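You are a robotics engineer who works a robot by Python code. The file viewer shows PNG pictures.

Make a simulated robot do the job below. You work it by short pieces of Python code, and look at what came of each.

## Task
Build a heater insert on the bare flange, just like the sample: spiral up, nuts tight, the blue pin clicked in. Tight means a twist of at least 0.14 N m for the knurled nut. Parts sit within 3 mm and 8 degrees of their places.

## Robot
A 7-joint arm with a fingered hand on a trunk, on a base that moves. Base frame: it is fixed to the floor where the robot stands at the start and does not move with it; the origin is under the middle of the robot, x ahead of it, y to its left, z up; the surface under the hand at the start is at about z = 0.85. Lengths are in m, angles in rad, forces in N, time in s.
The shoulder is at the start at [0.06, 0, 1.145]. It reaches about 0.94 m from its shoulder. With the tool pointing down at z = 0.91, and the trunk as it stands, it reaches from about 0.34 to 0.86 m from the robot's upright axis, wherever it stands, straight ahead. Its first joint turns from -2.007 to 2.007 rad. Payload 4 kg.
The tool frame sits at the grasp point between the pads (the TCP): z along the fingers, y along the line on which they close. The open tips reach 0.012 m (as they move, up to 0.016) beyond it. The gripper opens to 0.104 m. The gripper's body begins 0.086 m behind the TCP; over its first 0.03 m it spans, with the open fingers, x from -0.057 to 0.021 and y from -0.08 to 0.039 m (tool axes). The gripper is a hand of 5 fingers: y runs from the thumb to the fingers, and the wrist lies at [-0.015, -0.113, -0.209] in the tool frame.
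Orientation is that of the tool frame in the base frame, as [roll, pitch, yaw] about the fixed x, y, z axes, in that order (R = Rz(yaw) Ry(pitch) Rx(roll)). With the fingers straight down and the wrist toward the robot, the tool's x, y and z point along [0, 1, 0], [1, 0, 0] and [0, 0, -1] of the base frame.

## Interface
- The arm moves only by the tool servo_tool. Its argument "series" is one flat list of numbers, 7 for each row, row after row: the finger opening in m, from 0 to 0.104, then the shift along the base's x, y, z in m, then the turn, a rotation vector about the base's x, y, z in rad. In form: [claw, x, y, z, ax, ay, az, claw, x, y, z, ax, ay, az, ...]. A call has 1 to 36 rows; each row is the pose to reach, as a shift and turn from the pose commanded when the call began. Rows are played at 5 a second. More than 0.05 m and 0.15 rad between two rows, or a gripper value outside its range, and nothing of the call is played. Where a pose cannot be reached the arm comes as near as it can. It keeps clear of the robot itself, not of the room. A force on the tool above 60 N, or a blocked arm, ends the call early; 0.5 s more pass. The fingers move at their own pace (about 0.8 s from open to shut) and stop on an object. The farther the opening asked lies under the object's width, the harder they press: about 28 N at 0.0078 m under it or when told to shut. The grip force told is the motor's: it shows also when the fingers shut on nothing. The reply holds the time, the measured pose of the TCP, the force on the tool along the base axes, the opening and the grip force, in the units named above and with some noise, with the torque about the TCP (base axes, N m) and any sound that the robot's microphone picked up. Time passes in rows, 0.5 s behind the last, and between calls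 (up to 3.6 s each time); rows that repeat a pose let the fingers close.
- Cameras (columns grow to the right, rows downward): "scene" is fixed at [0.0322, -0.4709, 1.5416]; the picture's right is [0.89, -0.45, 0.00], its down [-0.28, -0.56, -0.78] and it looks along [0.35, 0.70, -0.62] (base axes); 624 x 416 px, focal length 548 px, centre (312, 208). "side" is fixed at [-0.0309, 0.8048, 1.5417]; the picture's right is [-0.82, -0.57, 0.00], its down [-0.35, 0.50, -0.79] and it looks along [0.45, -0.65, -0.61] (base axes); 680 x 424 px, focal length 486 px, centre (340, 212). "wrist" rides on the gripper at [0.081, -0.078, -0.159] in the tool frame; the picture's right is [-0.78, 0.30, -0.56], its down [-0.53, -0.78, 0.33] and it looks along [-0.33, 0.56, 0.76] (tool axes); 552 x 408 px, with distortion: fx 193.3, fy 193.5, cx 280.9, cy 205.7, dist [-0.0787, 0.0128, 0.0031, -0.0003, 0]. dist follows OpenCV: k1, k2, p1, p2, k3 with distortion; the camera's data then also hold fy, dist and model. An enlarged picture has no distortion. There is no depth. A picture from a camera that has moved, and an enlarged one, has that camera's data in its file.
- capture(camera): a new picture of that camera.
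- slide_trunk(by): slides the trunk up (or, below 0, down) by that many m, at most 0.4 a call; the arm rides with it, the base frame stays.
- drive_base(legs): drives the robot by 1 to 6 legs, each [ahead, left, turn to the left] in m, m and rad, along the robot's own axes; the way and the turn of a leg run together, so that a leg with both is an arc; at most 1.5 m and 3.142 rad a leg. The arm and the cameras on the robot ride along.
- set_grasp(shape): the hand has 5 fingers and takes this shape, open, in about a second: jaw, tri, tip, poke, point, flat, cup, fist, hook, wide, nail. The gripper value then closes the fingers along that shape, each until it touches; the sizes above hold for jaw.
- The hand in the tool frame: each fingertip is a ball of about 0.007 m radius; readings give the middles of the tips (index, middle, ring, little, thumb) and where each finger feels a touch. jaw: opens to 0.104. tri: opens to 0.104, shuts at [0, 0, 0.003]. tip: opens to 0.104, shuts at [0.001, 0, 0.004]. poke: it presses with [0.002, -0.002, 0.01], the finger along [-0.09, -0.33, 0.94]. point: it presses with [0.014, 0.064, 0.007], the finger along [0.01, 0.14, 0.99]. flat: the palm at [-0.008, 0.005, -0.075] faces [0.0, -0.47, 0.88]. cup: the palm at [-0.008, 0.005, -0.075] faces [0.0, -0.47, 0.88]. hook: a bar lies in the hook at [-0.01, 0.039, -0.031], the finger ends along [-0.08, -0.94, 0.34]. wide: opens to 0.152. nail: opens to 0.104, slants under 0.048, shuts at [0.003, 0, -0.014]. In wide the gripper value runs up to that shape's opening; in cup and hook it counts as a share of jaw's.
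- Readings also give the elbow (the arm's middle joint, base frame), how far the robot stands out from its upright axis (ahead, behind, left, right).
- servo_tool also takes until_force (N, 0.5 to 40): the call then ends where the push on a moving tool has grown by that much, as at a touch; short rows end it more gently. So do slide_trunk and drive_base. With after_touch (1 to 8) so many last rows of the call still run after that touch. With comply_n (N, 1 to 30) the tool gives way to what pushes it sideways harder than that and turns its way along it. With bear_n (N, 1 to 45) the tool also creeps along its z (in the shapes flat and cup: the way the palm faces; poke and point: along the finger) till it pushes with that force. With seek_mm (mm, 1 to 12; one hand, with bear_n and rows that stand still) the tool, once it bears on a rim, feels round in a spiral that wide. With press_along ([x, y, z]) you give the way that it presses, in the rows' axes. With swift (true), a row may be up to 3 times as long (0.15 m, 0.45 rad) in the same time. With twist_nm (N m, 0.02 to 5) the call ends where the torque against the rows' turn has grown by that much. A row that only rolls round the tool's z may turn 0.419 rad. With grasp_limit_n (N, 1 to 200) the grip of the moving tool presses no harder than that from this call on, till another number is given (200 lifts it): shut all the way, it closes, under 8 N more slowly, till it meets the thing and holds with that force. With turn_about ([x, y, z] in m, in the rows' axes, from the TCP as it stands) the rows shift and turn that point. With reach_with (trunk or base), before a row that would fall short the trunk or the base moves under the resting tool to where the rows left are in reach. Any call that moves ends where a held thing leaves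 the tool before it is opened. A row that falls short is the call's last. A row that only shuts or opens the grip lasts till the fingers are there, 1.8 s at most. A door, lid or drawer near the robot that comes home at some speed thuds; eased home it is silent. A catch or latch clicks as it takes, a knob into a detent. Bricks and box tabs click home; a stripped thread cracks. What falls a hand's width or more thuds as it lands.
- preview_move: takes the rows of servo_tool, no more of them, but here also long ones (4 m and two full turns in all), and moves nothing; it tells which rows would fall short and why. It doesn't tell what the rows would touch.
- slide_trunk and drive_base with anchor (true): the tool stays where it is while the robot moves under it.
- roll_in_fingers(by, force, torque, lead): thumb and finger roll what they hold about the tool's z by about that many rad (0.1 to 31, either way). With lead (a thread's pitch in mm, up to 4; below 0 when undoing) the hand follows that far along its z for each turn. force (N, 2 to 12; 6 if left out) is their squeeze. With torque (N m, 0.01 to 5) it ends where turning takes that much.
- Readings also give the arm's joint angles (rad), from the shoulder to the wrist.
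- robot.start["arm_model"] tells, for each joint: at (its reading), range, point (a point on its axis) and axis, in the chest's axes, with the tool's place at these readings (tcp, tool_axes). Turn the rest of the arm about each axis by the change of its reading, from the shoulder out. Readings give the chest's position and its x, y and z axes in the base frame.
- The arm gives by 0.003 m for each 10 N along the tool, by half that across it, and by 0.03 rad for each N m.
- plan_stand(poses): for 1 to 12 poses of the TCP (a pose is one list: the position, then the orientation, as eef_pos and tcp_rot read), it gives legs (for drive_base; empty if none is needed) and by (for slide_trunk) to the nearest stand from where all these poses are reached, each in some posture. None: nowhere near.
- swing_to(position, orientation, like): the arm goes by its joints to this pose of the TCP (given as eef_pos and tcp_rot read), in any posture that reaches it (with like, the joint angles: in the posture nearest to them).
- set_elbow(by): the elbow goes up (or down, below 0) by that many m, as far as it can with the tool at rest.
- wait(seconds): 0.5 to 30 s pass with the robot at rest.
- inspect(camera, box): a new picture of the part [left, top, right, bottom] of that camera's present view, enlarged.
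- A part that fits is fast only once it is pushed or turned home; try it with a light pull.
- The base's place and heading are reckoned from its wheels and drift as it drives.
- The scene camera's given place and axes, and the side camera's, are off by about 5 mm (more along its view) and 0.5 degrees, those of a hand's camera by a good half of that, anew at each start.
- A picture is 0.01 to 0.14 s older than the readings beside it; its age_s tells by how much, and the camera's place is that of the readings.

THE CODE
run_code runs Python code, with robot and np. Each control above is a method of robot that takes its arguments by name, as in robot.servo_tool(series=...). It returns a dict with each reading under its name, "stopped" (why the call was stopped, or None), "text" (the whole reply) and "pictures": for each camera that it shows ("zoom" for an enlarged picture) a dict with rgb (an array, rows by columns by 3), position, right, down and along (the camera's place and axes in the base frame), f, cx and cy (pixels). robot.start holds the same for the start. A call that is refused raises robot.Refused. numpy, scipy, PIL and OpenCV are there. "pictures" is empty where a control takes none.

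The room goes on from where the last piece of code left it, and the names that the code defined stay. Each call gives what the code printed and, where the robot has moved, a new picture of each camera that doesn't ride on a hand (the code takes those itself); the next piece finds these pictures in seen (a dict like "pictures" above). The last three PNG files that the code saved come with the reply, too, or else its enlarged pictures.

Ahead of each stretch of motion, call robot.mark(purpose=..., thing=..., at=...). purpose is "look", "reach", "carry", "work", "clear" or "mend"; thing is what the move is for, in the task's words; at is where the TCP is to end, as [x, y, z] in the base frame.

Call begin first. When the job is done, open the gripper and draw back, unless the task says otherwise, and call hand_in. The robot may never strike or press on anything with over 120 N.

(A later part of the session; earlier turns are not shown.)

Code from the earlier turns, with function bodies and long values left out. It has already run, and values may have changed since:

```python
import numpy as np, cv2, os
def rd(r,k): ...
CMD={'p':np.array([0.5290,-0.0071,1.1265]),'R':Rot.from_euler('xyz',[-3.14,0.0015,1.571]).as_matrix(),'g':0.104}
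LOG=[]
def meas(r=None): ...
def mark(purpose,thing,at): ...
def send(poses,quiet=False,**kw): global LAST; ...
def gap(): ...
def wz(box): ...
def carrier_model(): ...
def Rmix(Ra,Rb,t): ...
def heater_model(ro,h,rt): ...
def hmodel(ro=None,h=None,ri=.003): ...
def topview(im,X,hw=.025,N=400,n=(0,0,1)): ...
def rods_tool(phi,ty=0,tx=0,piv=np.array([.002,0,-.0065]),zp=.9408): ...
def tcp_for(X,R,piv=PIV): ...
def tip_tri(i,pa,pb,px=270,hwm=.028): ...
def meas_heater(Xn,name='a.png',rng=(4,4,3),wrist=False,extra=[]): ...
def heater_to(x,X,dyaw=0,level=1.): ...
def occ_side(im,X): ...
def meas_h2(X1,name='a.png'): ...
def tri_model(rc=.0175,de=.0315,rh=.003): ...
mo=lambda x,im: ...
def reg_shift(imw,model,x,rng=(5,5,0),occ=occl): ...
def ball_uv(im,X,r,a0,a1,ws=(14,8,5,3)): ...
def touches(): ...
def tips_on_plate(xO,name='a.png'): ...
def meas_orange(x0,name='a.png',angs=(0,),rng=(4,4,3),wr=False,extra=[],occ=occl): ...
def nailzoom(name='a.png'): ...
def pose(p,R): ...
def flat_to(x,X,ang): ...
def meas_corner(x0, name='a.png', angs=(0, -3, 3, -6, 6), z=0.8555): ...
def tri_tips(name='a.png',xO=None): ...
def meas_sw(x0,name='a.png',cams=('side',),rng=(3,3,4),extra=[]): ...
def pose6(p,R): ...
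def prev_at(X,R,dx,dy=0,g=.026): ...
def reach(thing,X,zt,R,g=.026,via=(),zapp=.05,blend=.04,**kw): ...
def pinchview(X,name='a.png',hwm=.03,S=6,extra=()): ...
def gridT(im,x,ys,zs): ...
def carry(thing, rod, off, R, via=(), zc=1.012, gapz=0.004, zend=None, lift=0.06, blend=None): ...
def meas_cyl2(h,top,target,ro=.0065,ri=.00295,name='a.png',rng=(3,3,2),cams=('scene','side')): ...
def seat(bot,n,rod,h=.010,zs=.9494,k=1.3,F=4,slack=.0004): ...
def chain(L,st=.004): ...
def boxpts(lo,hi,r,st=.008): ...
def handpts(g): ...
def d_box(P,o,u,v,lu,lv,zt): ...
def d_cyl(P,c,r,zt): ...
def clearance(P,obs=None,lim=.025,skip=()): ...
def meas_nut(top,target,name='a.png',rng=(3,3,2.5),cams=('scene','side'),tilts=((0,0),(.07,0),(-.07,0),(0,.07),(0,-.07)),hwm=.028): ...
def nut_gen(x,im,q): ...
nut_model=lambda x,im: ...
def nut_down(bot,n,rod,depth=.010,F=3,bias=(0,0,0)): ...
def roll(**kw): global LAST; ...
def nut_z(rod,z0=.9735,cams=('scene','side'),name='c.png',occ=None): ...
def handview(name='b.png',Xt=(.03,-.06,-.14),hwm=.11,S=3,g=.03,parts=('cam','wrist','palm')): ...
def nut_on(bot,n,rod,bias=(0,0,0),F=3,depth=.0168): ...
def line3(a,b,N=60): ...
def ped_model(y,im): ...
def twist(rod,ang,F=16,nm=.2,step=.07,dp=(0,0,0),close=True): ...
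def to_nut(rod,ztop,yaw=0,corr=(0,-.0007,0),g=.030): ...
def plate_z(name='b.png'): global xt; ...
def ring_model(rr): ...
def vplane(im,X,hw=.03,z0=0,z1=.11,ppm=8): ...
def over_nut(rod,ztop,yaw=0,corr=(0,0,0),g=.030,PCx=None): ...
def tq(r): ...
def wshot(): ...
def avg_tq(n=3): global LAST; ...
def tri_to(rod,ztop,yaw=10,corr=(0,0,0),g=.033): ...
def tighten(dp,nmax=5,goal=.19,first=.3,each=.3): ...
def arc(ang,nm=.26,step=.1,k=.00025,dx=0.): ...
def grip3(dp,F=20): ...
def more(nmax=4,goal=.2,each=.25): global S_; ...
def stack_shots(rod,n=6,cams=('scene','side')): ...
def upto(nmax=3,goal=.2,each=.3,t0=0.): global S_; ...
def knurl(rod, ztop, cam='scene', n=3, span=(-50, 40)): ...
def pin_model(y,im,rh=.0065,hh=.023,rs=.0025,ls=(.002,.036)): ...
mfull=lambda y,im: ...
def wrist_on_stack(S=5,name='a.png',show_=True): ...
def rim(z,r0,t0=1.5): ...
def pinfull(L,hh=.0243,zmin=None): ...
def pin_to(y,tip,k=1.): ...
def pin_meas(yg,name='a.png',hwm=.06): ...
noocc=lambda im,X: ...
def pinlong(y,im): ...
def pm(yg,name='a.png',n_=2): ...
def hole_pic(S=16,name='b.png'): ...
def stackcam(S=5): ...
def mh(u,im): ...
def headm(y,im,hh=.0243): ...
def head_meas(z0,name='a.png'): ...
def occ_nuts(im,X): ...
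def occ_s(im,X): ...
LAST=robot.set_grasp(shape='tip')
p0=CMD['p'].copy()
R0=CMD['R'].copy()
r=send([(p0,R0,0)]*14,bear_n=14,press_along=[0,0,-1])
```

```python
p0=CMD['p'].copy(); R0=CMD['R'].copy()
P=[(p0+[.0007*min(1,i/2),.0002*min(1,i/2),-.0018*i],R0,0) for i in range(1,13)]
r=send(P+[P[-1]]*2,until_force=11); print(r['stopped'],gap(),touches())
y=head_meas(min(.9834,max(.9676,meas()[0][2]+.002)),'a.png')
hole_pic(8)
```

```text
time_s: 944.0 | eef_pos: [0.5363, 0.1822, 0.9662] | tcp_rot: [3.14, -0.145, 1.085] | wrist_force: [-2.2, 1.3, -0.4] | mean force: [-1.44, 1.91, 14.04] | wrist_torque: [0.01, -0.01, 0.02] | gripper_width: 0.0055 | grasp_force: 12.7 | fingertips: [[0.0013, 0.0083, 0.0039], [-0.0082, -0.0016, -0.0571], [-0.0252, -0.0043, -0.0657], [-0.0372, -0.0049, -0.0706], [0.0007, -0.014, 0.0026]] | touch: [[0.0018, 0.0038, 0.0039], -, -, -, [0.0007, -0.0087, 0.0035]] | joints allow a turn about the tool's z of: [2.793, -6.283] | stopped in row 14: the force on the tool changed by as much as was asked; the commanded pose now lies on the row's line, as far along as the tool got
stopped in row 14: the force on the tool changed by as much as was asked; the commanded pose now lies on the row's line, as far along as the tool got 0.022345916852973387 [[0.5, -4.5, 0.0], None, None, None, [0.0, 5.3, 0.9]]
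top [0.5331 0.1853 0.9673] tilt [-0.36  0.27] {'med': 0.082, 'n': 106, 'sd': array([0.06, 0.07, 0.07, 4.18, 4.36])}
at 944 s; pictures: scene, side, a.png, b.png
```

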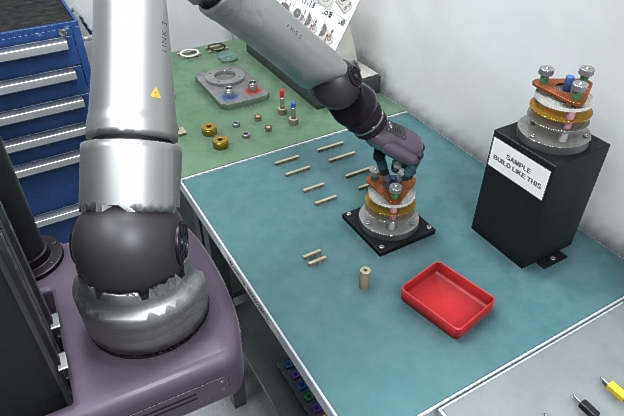

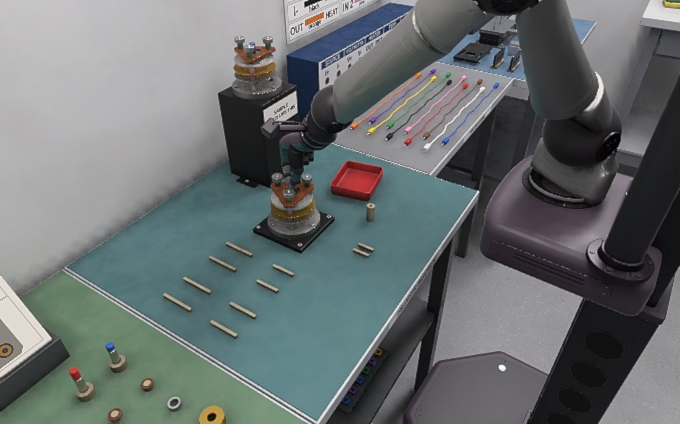

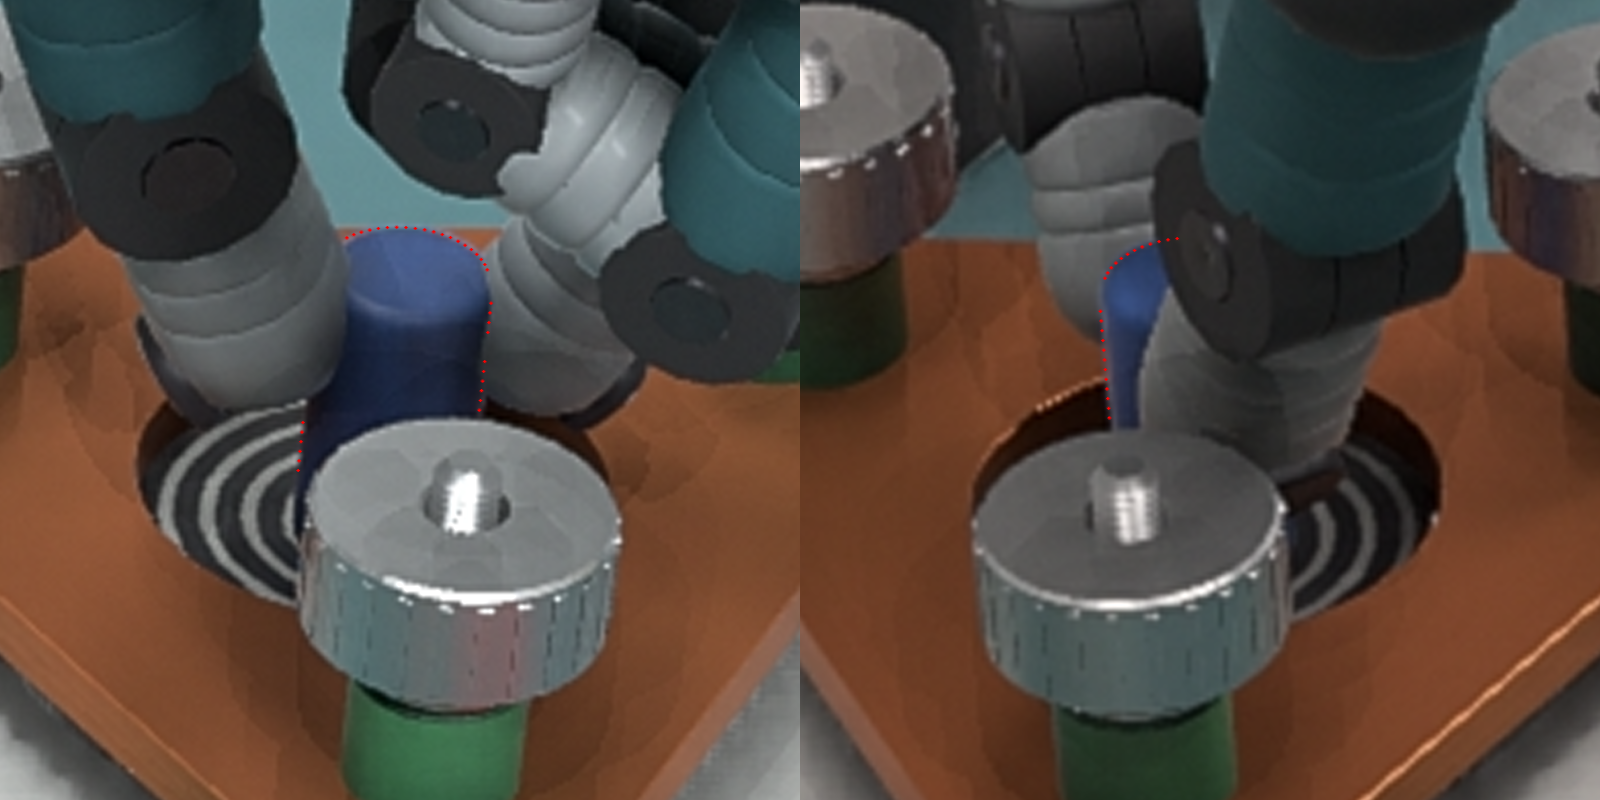

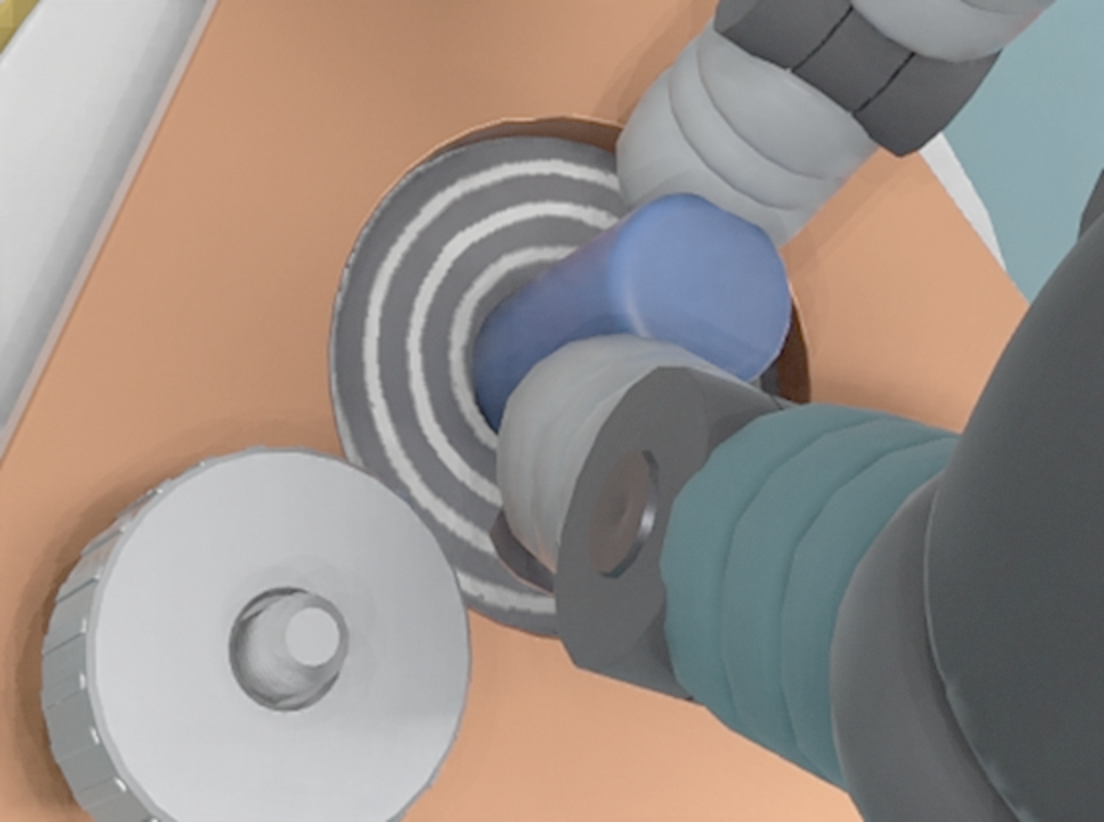

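```python
p0=CMD['p'].copy(); R0=CMD['R'].copy()
P=[(p0+[-.0002*min(i,4),.0002*min(i,4),-dz],R0,0) for i,dz in enumerate((.002,.004,.0055,.007,.008,.0085),1)]
r=send(P+[P[-1]]*3); print(r['stopped'],gap(),touches())
y=head_meas(.9673,'a.png')
```

```text
time_s: 945.9 | eef_pos: [0.5357, 0.1833, 0.9657] | tcp_rot: [3.138, -0.151, 1.083] | wrist_force: [-2.2, 0.5, 13.8] | mean force: [-2.29, -0.1, 14.44] | wrist_torque: [0.04, -0.01, 0.02] | gripper_width: 0.0058 | grasp_force: 13.5 | fingertips: [[0.0013, 0.0083, 0.0039], [-0.0082, -0.0016, -0.0571], [-0.0252, -0.0043, -0.0657], [-0.0372, -0.0049, -0.0706], [0.0007, -0.014, 0.0026]] | touch: [[0.0009, 0.0044, 0.0038], -, -, -, [0.0015, -0.0087, 0.0034]] | joints allow a turn about the tool's z of: [2.793, -6.283]
None 0.022345916852973387 [[-0.4, -3.9, -0.1], None, None, None, [0.8, 5.3, 0.8]]
top [0.5334 0.1853 0.9672] tilt [-0.06 -0.12] {'med': 0.081, 'n': 104, 'sd': array([0.06, 0.08, 0.07, 4.19, 4.38])}
at 946 s; pictures: scene, side, a.png
```

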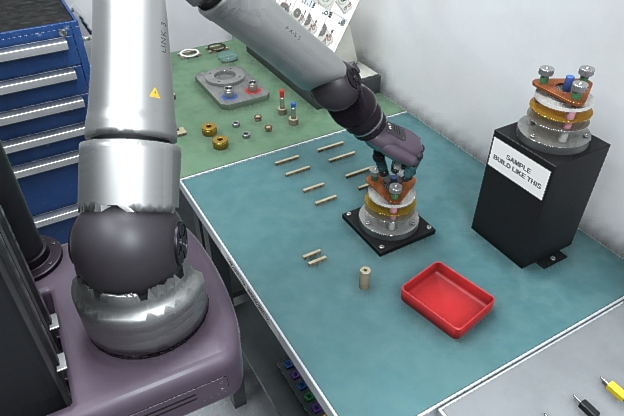

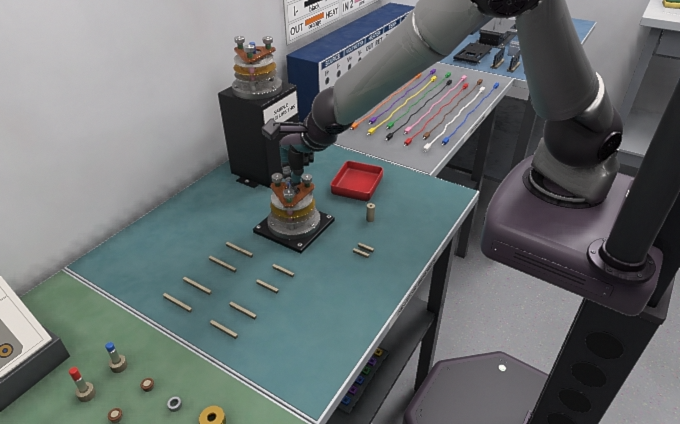

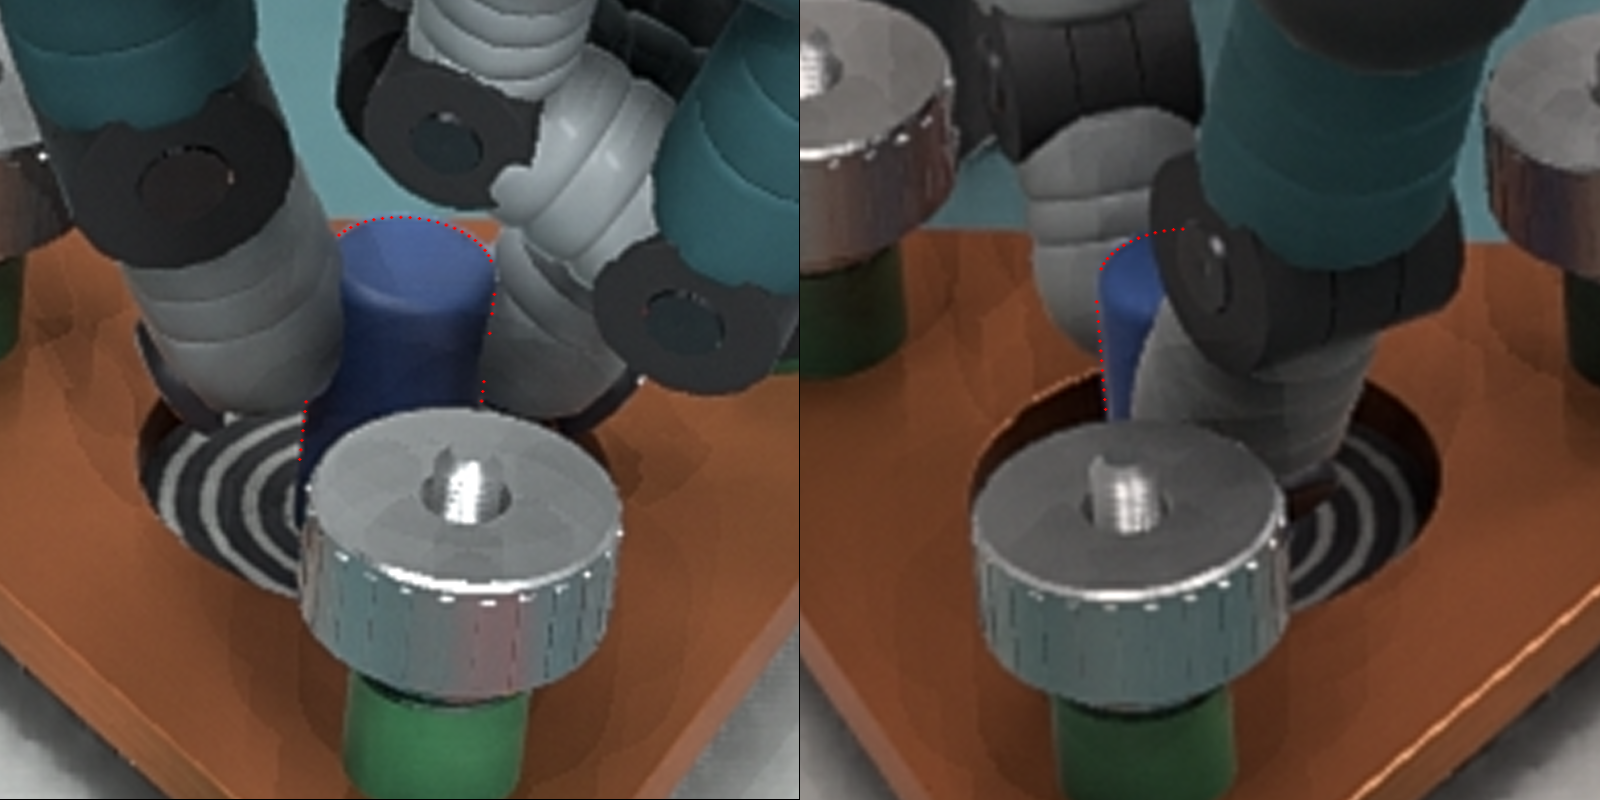

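```python
p0=CMD['p'].copy(); R0=CMD['R'].copy()
P=[(p0+[-.0002*i,0,-dz],R0,0) for i,dz in enumerate((.001,.002,.003),1)]
r=send(P+[P[-1]]*3); print(r['stopped'],gap(),touches())
y=head_meas(.9673,'a.png')
```

```text
time_s: 947.2 | eef_pos: [0.5355, 0.1832, 0.9654] | tcp_rot: [3.135, -0.152, 1.085] | wrist_force: [-1.0, 0.6, 16.0] | mean force: [-1.12, 0.84, 16.67] | wrist_torque: [0.04, 0.01, 0.02] | gripper_width: 0.0059 | grasp_force: 13.0 | fingertips: [[0.0013, 0.0083, 0.0039], [-0.0082, -0.0016, -0.0571], [-0.0252, -0.0043, -0.0657], [-0.0372, -0.0049, -0.0706], [0.0007, -0.014, 0.0026]] | touch: [[0.0013, 0.0042, 0.0041], -, -, -, [0.0016, -0.009, 0.0028]] | joints allow a turn about the tool's z of: [2.793, -6.283]
None 0.022345916852973387 [[0.0, -4.1, 0.2], None, None, None, [0.9, 5.0, 0.2]]
top [0.5333 0.1851 0.9672] tilt [-0.02 -0.26] {'med': 0.078, 'n': 101, 'sd': array([0.07, 0.08, 0.07, 4.23, 4.38])}
at 947 s; pictures: scene, side, a.png
```

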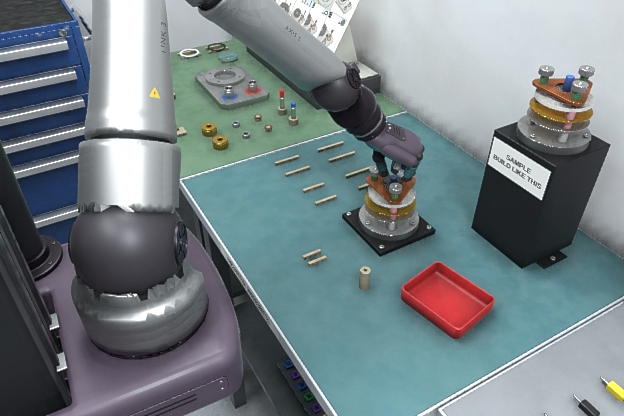

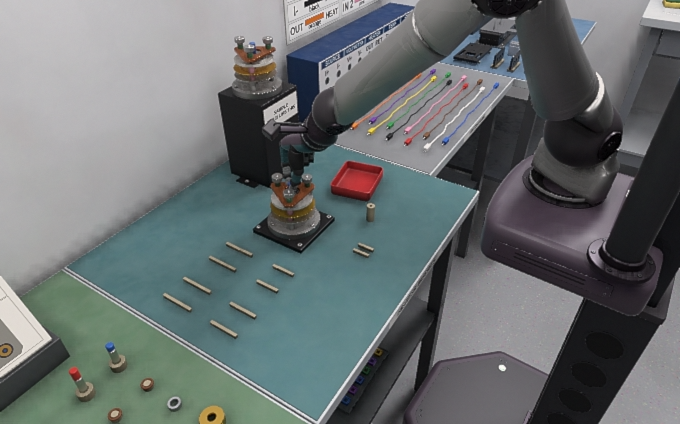

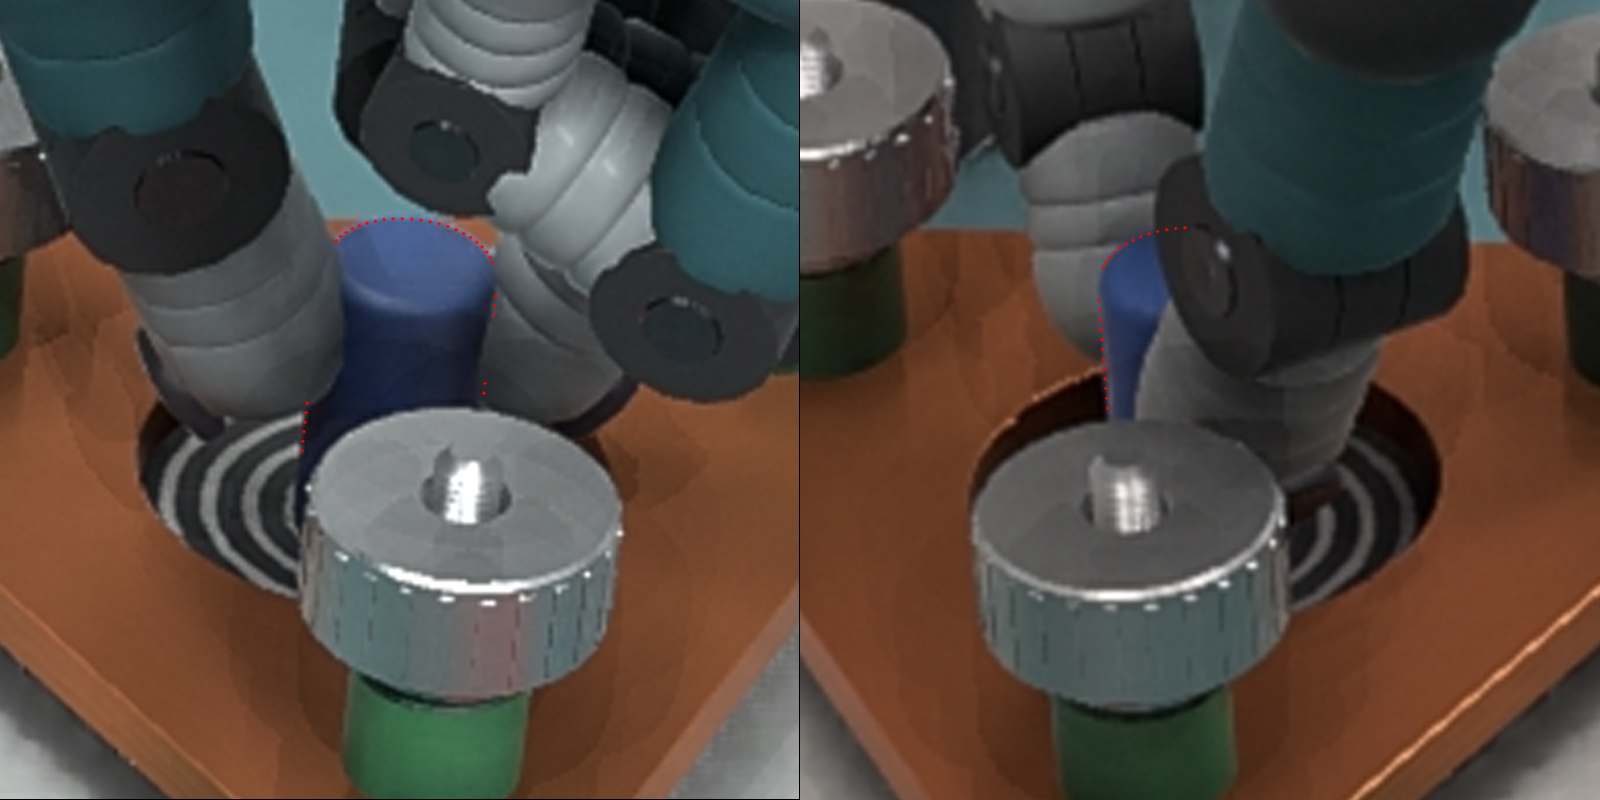

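```python
print([(round(float(r_['time_s']),1),l) for _,_,r_ in LOG for l in r_['text'].split('\n') if l.startswith('heard')])
def mf(r): 
    l=[l for l in r['text'].split('\n') if l.startswith('mean force')]
    return np.array(eval(l[0].split(':')[1])) if l else None
def heard(r): return [l for l in r['text'].split('\n') if l.startswith('heard')]
import io,contextlib
def hz(z0):
    with contextlib.redirect_stdout(io.StringIO()): return head_meas(z0,'a.png')
p0=CMD['p'].copy(); R0=CMD['R'].copy()
mark('work','blue pin',p0+[0,0,.012])
r=send([(p0+[.0005,-.0003,.004],R0,0)]+[(p0+[.001,-.0006,.0085],R0,0)]*4,quiet=True)
y=hz(.9673); print(mf(r),np.round(y[:3],5),heard(r))
for i in range(8):
    p0=CMD['p'].copy()
    r=send([(p0+[0,0,.001],R0,0)]*4,quiet=True); y=hz(y[2]); f=mf(r)
    print(i,f,rd(r,'wrist_force'),np.round(y[:3],5),heard(r))
    if f[2]<-3.2 or y[2]>.9682: break
```

```text
[(924.3, 'heard: snap')]
[-3.14  0.84  3.88] [0.5334 0.1851 0.9672] []
0 [-1.89  1.99  1.5 ] [-1.7  1.8  1.2] [0.5333 0.185  0.9673] []
1 [-1.66  2.44 -0.45] [-1.6  1.9 -0.7] [0.5333 0.185  0.9672] []
2 [-1.32  2.22 -2.5 ] [-0.5  1.5 -3.7] [0.5333 0.1848 0.9673] []
3 [-0.67  3.3  -3.36] [-0.1  1.4 -2.5] [0.5333 0.1848 0.9673] []
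at 952 s; pictures: scene, side, a.png
```

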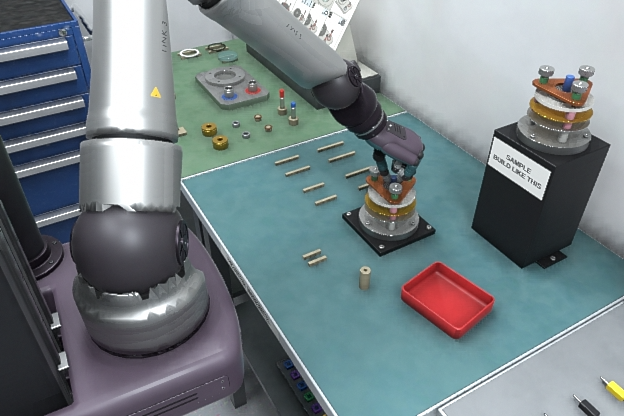

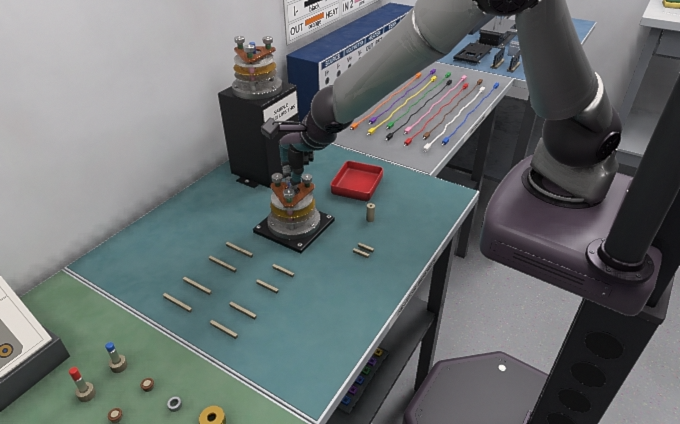

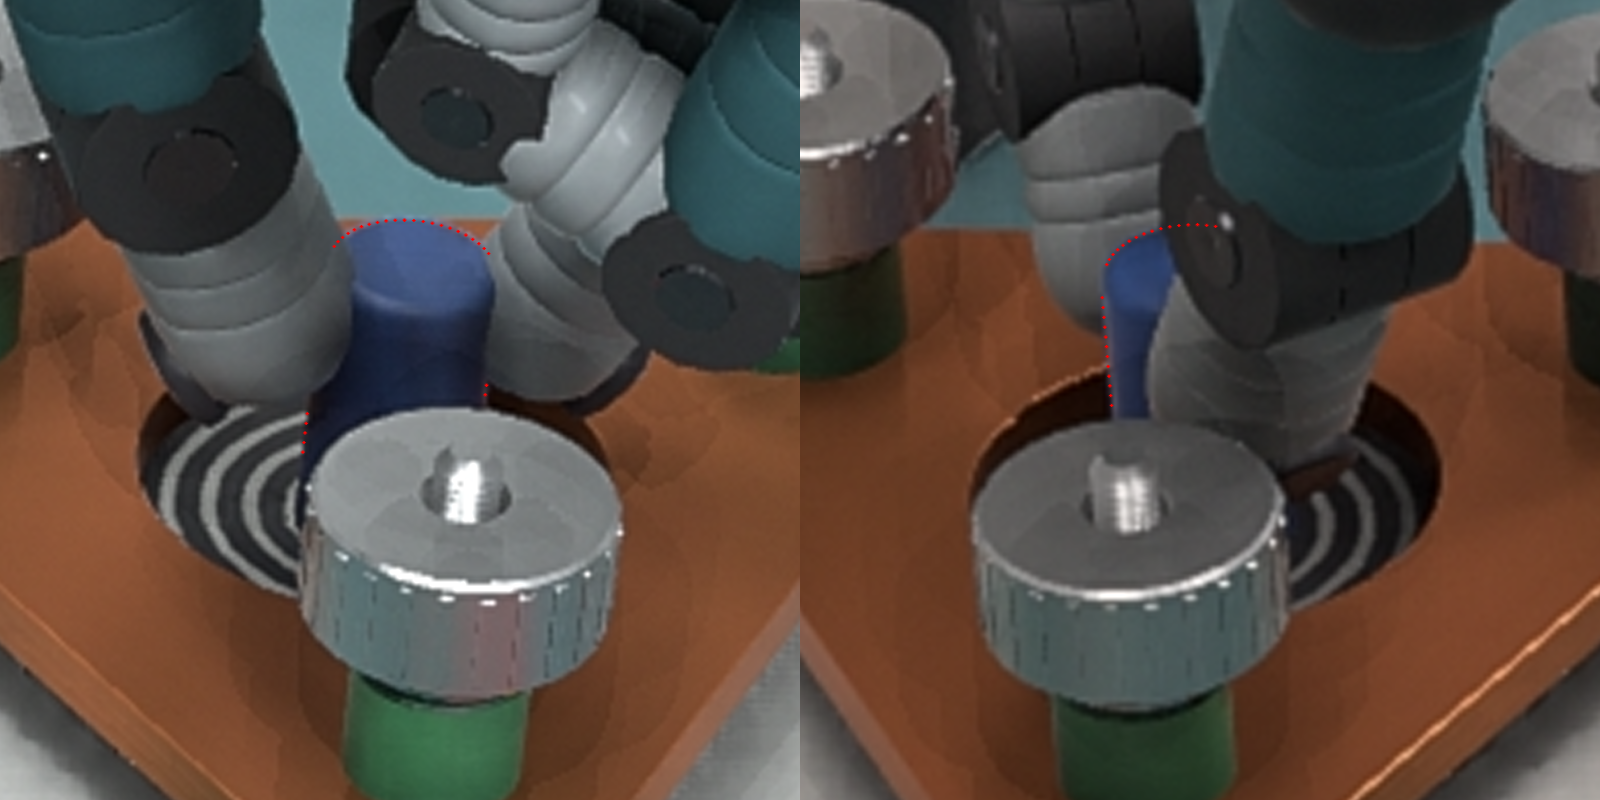

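```python
print(LAST['time_s'],CMD['p'])
R0=CMD['R'].copy()
for i in range(9):
    p0=CMD['p'].copy()
    d=np.array([0,.0005,0]) if i<2 else np.zeros(3)
    r=send([(p0+d+[0,0,.0008],R0,0)]*4,quiet=True); y=hz(y[2]); f=mf(r)
    print(i,f,rd(r,'wrist_force'),np.round(y[:3],5),heard(r),rd(r,'eef_pos'))
    if f[2]<-10 or y[2]>.9690: break
```

```text
951.9 [0.5321 0.1818 0.9579]
0 [-1.85  1.97 -4.98] [-3.   1.9 -5. ] [0.5333 0.1848 0.9673] [] [0.5347 0.182  0.9669]
1 [-0.7   0.89 -6.09] [-1.   1.1 -6.9] [0.5333 0.1852 0.9676] [] [0.5366 0.1821 0.9667]
2 [-0.98  1.33 -7.69] [-1.3  1.4 -7.5] [0.5334 0.185  0.9683] [] [0.5352 0.1823 0.9672]
3 [-0.96  1.49 -6.96] [-1.6  0.4 -6.4] [0.5334 0.1849 0.9687] [] [0.5352 0.1823 0.9674]
4 [-0.47  0.35 -6.57] [-0.6  0.6 -6.5] [0.5333 0.1853 0.9701] [] [0.535  0.1839 0.9683]
at 957 s; pictures: scene, side, a.png
```

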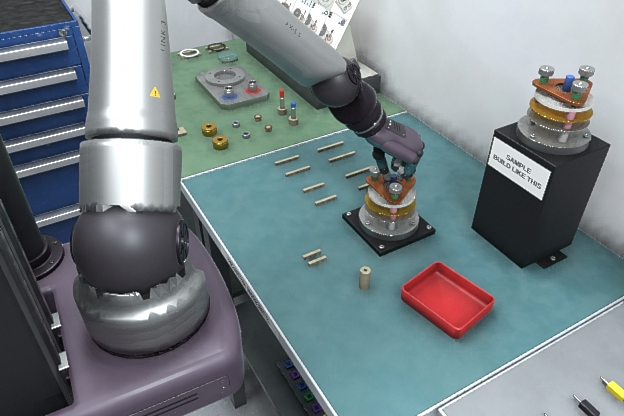

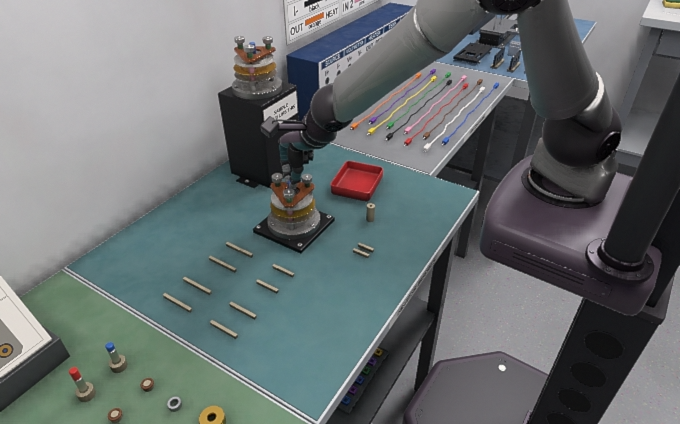

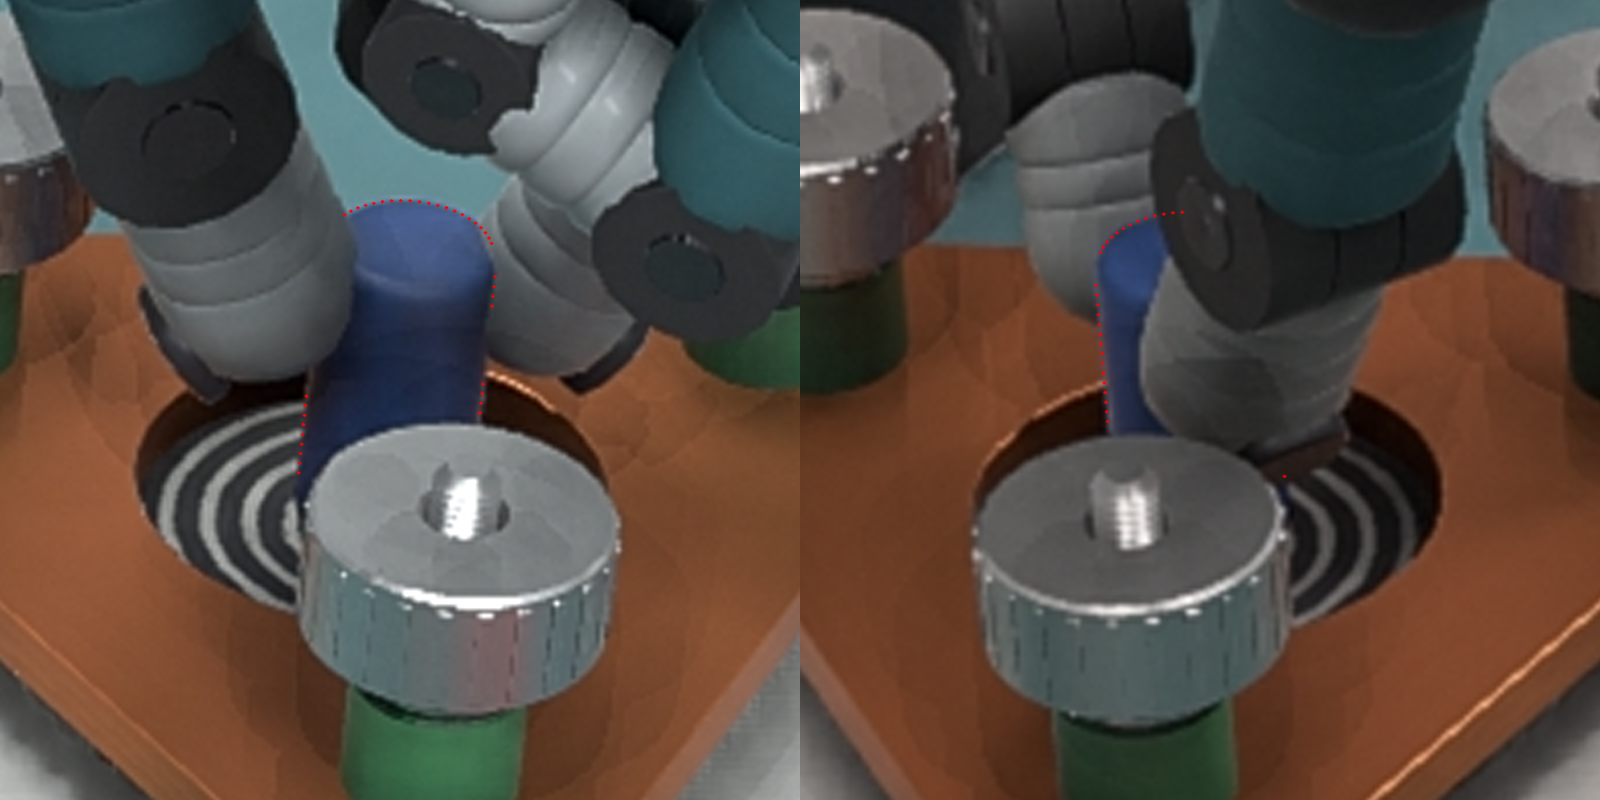

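```python
p0=CMD['p'].copy(); R0=CMD['R'].copy()
mark('mend','blue pin',np.r_[p0[:2],1.026])
dzs=[.002,.006,.011,.017,.023,.029,.035,.041,.046,.050,.053,.055,.055,.055,.055]
r=send([(p0+[-.0004*min(1,dz/.02),0,dz],R0,0) for dz in dzs]); print(r['stopped'],gap(),touches(),heard(r))
y=pm(np.r_[.5333,.185,meas()[0][2]+.002,0,0])
hole_pic(12)
```

```text
time_s: 959.6 | eef_pos: [0.535, 0.1832, 1.0249] | tcp_rot: [3.138, -0.145, 1.084] | wrist_force: [0.3, 0.3, -0.8] | mean force: [0.29, -0.21, -0.48] | wrist_torque: [-0.01, -0.03, -0.01] | gripper_width: 0.0052 | grasp_force: 13.2 | fingertips: [[0.0009, 0.0085, 0.0049], [-0.0082, -0.0016, -0.0571], [-0.0252, -0.0043, -0.0657], [-0.0372, -0.0049, -0.0706], [0.0003, -0.0127, 0.0027]] | touch: [[0.0014, 0.0049, 0.0043], -, -, -, [0.0004, -0.0083, 0.003]] | joints allow a turn about the tool's z of: [2.618, -0.698] | heard: pop
None 0.021322288807724184 [[0.5, -3.6, -0.6], None, None, None, [0.1, 4.4, 0.3]] ['heard: pop']
top [0.5341 0.1853 1.0255] tilt deg [0.72 0.07] at heater [0.5331 0.1852] at flange [0.5323 0.1852] 0.07 694
at 960 s; pictures: scene, side, a.png, b.png
```

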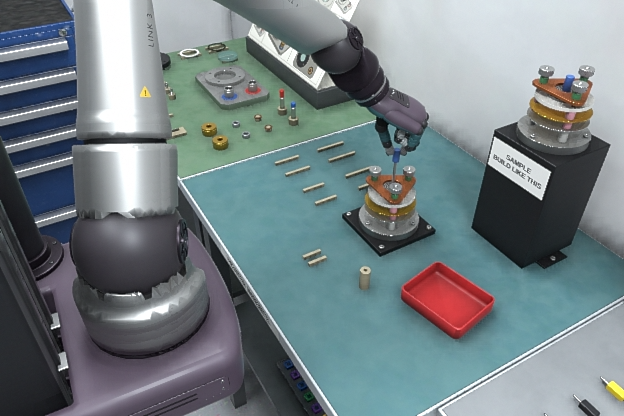

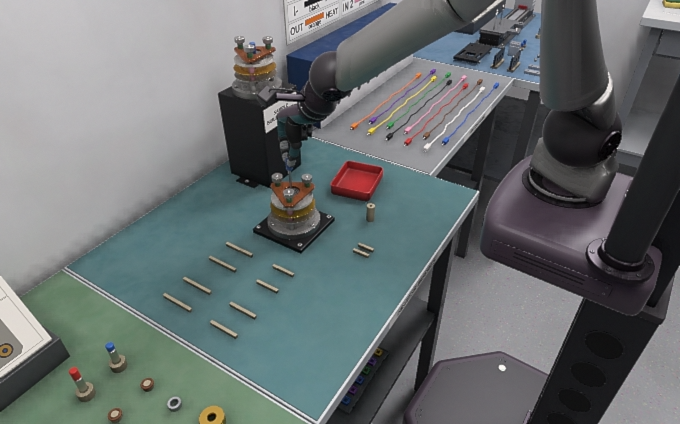

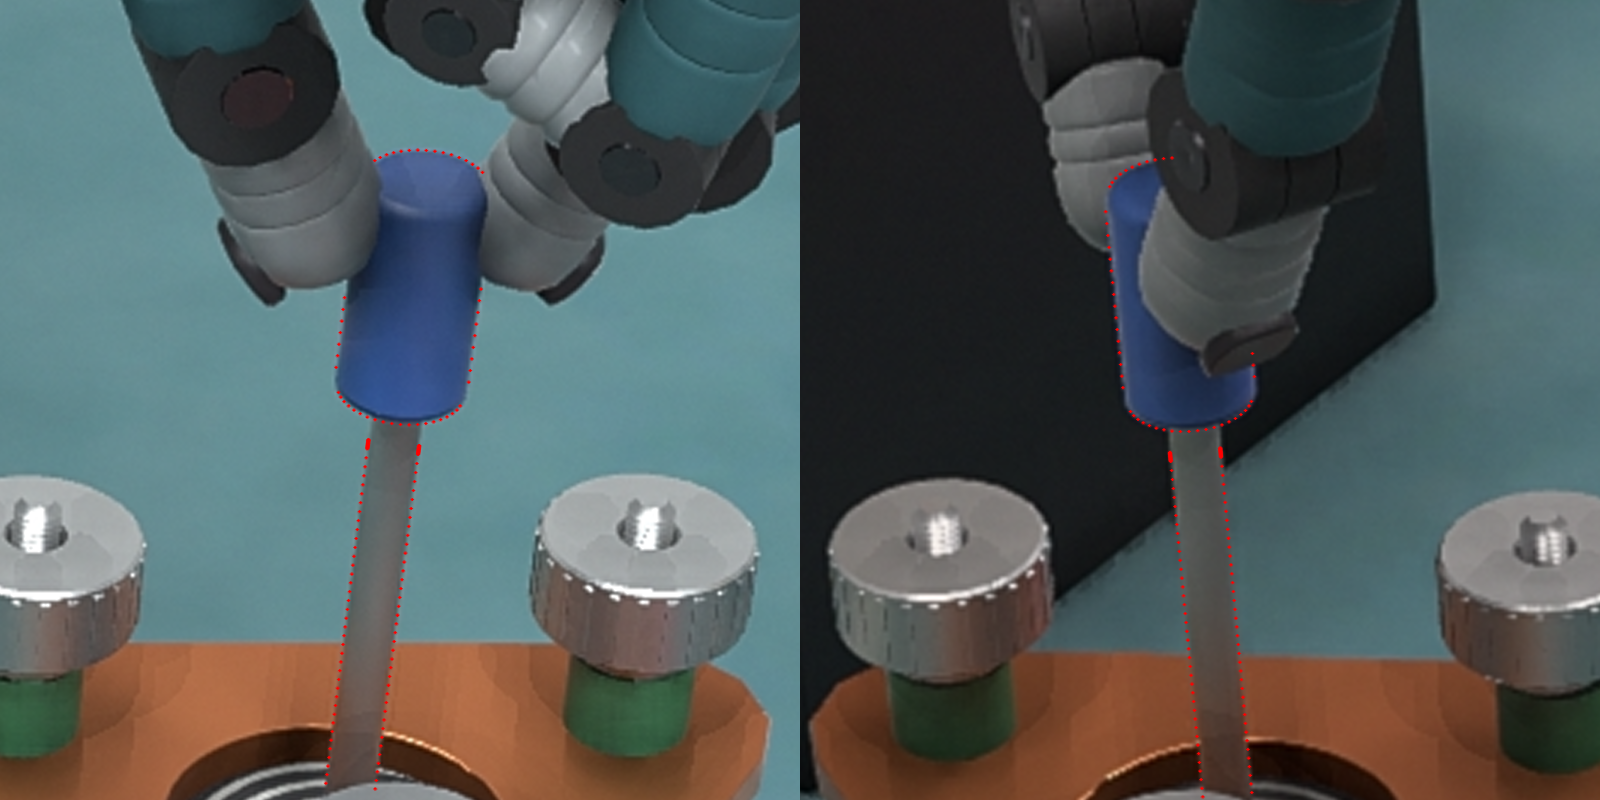

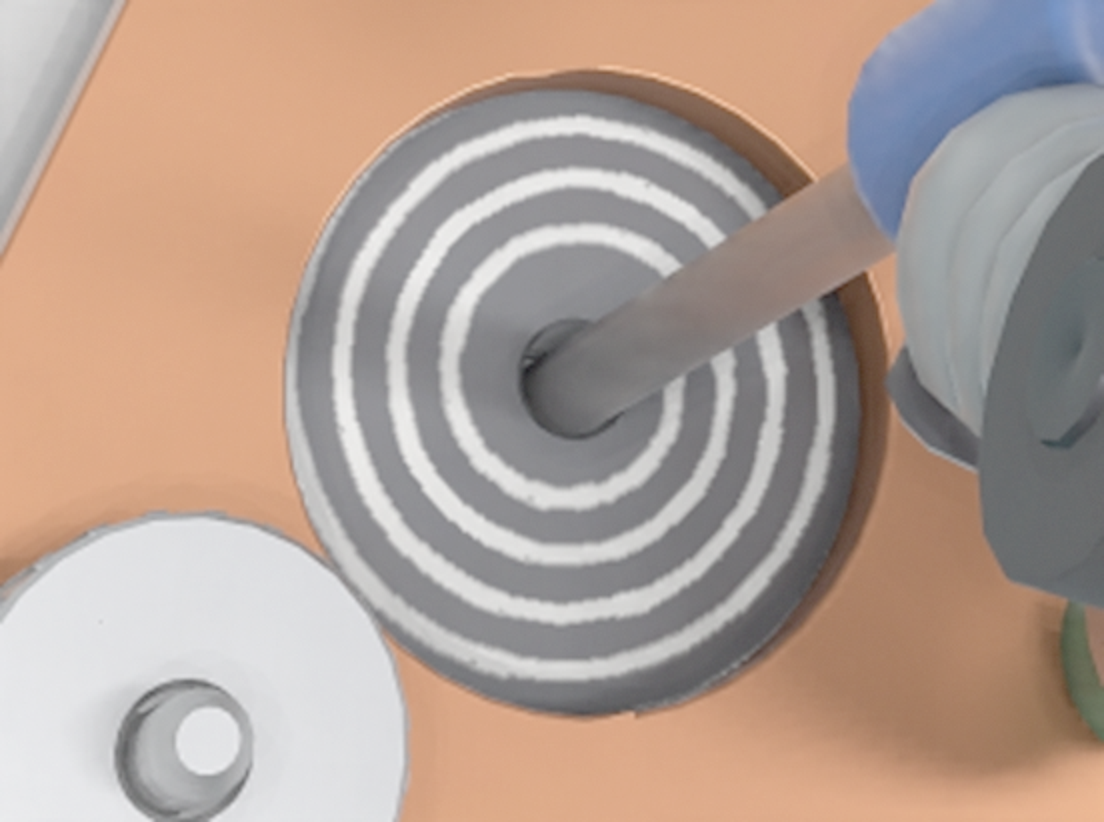

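```python
p0=CMD['p'].copy(); R0=CMD['R'].copy(); print(p0)
mark('work','blue pin',[.535,.183,.966])
dzs=[.002,.006,.010,.014,.0175,.021,.0245,.028,.0315,.035,.0385,.042,.045,.048,.051,.054,.057,.0595,.062,.064,.0655,.0665,.0665,.0665,.0665]
r=send([(p0+[-.0008*min(1,dz/.04),-.0001,-dz],R0,0) for dz in dzs],until_force=17); print(r['stopped'],gap(),touches(),heard(r))
y=head_meas(max(.9673,meas()[0][2]+.0015),'a.png')
```

```text
[0.5317 0.1828 1.0169]
time_s: 964.8 | eef_pos: [0.534, 0.1829, 0.9636] | tcp_rot: [3.135, -0.149, 1.086] | wrist_force: [-1.8, -0.2, 14.2] | mean force: [-1.84, 0.12, 13.61] | wrist_torque: [0.0, -0.03, 0.02] | gripper_width: 0.0031 | grasp_force: 13.1 | fingertips: [[0.0014, 0.0064, 0.004], [-0.0082, -0.0016, -0.0571], [-0.0252, -0.0043, -0.0657], [-0.0372, -0.0049, -0.0706], [0.0016, -0.0092, 0.0026]] | touch: [[0.0004, 0.0051, 0.0035], -, -, -, [0.0009, -0.0077, 0.0024]] | joints allow a turn about the tool's z of: [2.793, -6.283] | heard: snap
None 0.01566397139936102 [[-1.0, -1.3, -0.5], None, None, None, [-0.7, 1.5, -0.2]] ['heard: snap']
top [0.5333 0.1852 0.9676] tilt [-0.01 -0.16] {'med': 0.125, 'n': 58, 'sd': array([0.09, 0.1 , 0.1 , 4.42, 4.51])}
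at 965 s; pictures: scene, side, a.png
```

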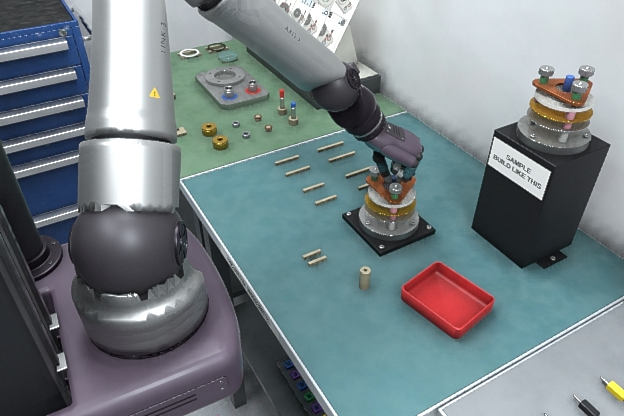

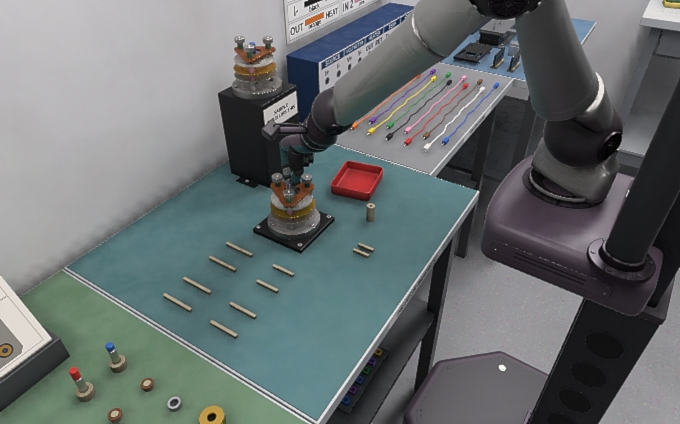

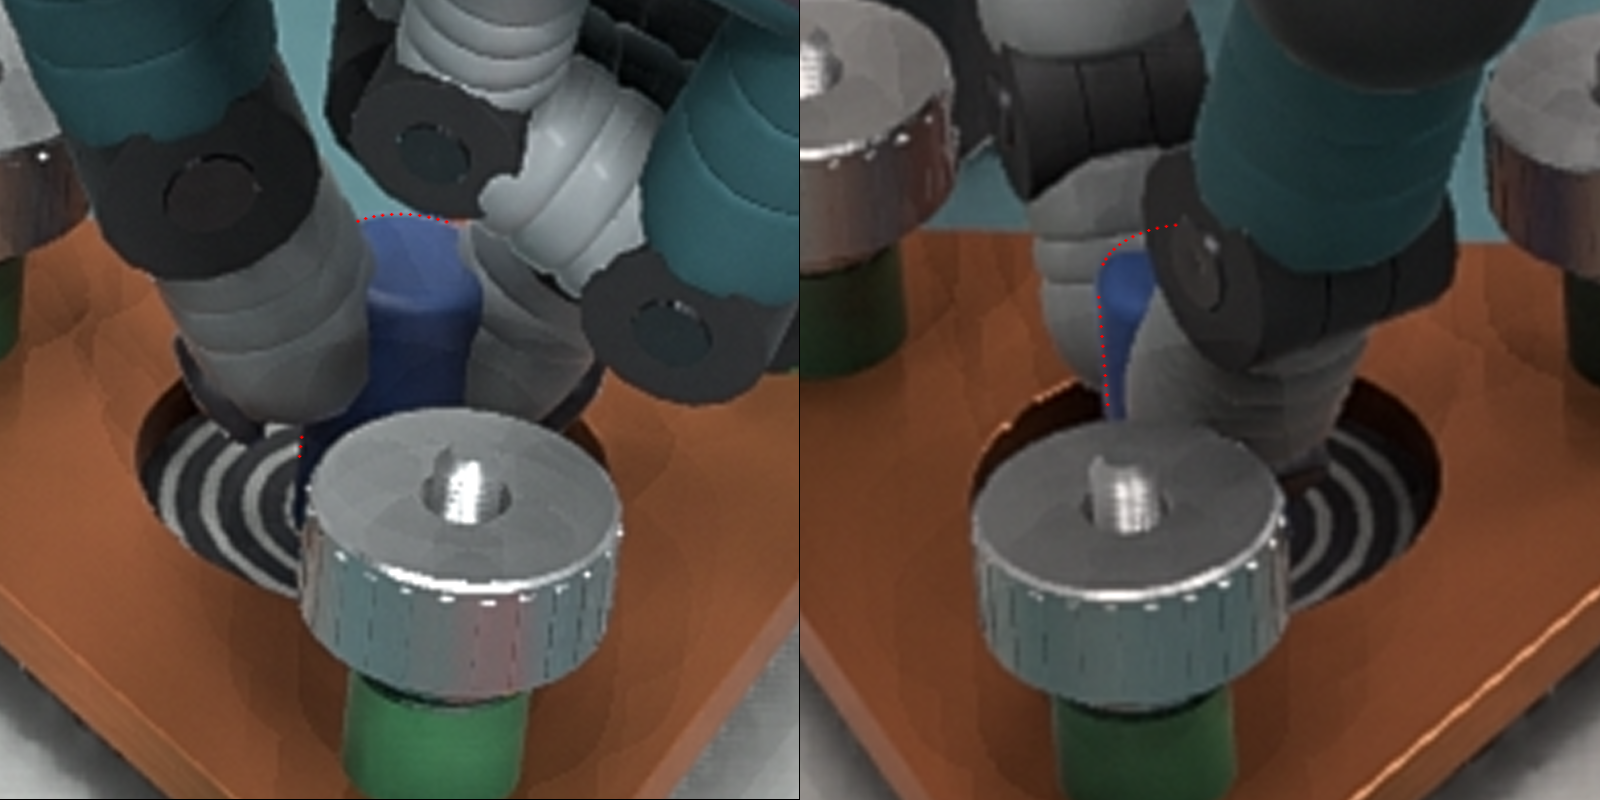

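```python
p0=CMD['p'].copy(); R0=CMD['R'].copy()
r=send([(p0+[.0002,0,.0035],R0,0)]+[(p0+[.0004,0,.0072],R0,0)]*4,quiet=True); f=mf(r); print(f,heard(r))
for i in range(3):
    if f[2]<-2: break
    dz=float(np.clip((f[2]+2.8)/2.2,.0005*1000,2.)/1000)
    r=send([(CMD['p']+[0,0,dz],R0,0)]*4,quiet=True); f=mf(r); print(dz,f,heard(r))
y=head_meas(.9675,'a.png')
```

```text
[-0.2   1.03  1.73] []
0.002 [-0.55  0.95 -3.99] []
top [0.5333 0.1855 0.9672] tilt [-0.41 -0.17] {'med': 0.116, 'n': 69, 'sd': array([0.09, 0.1 , 0.09, 4.38, 4.51])}
at 967 s; pictures: scene, side, a.png
```

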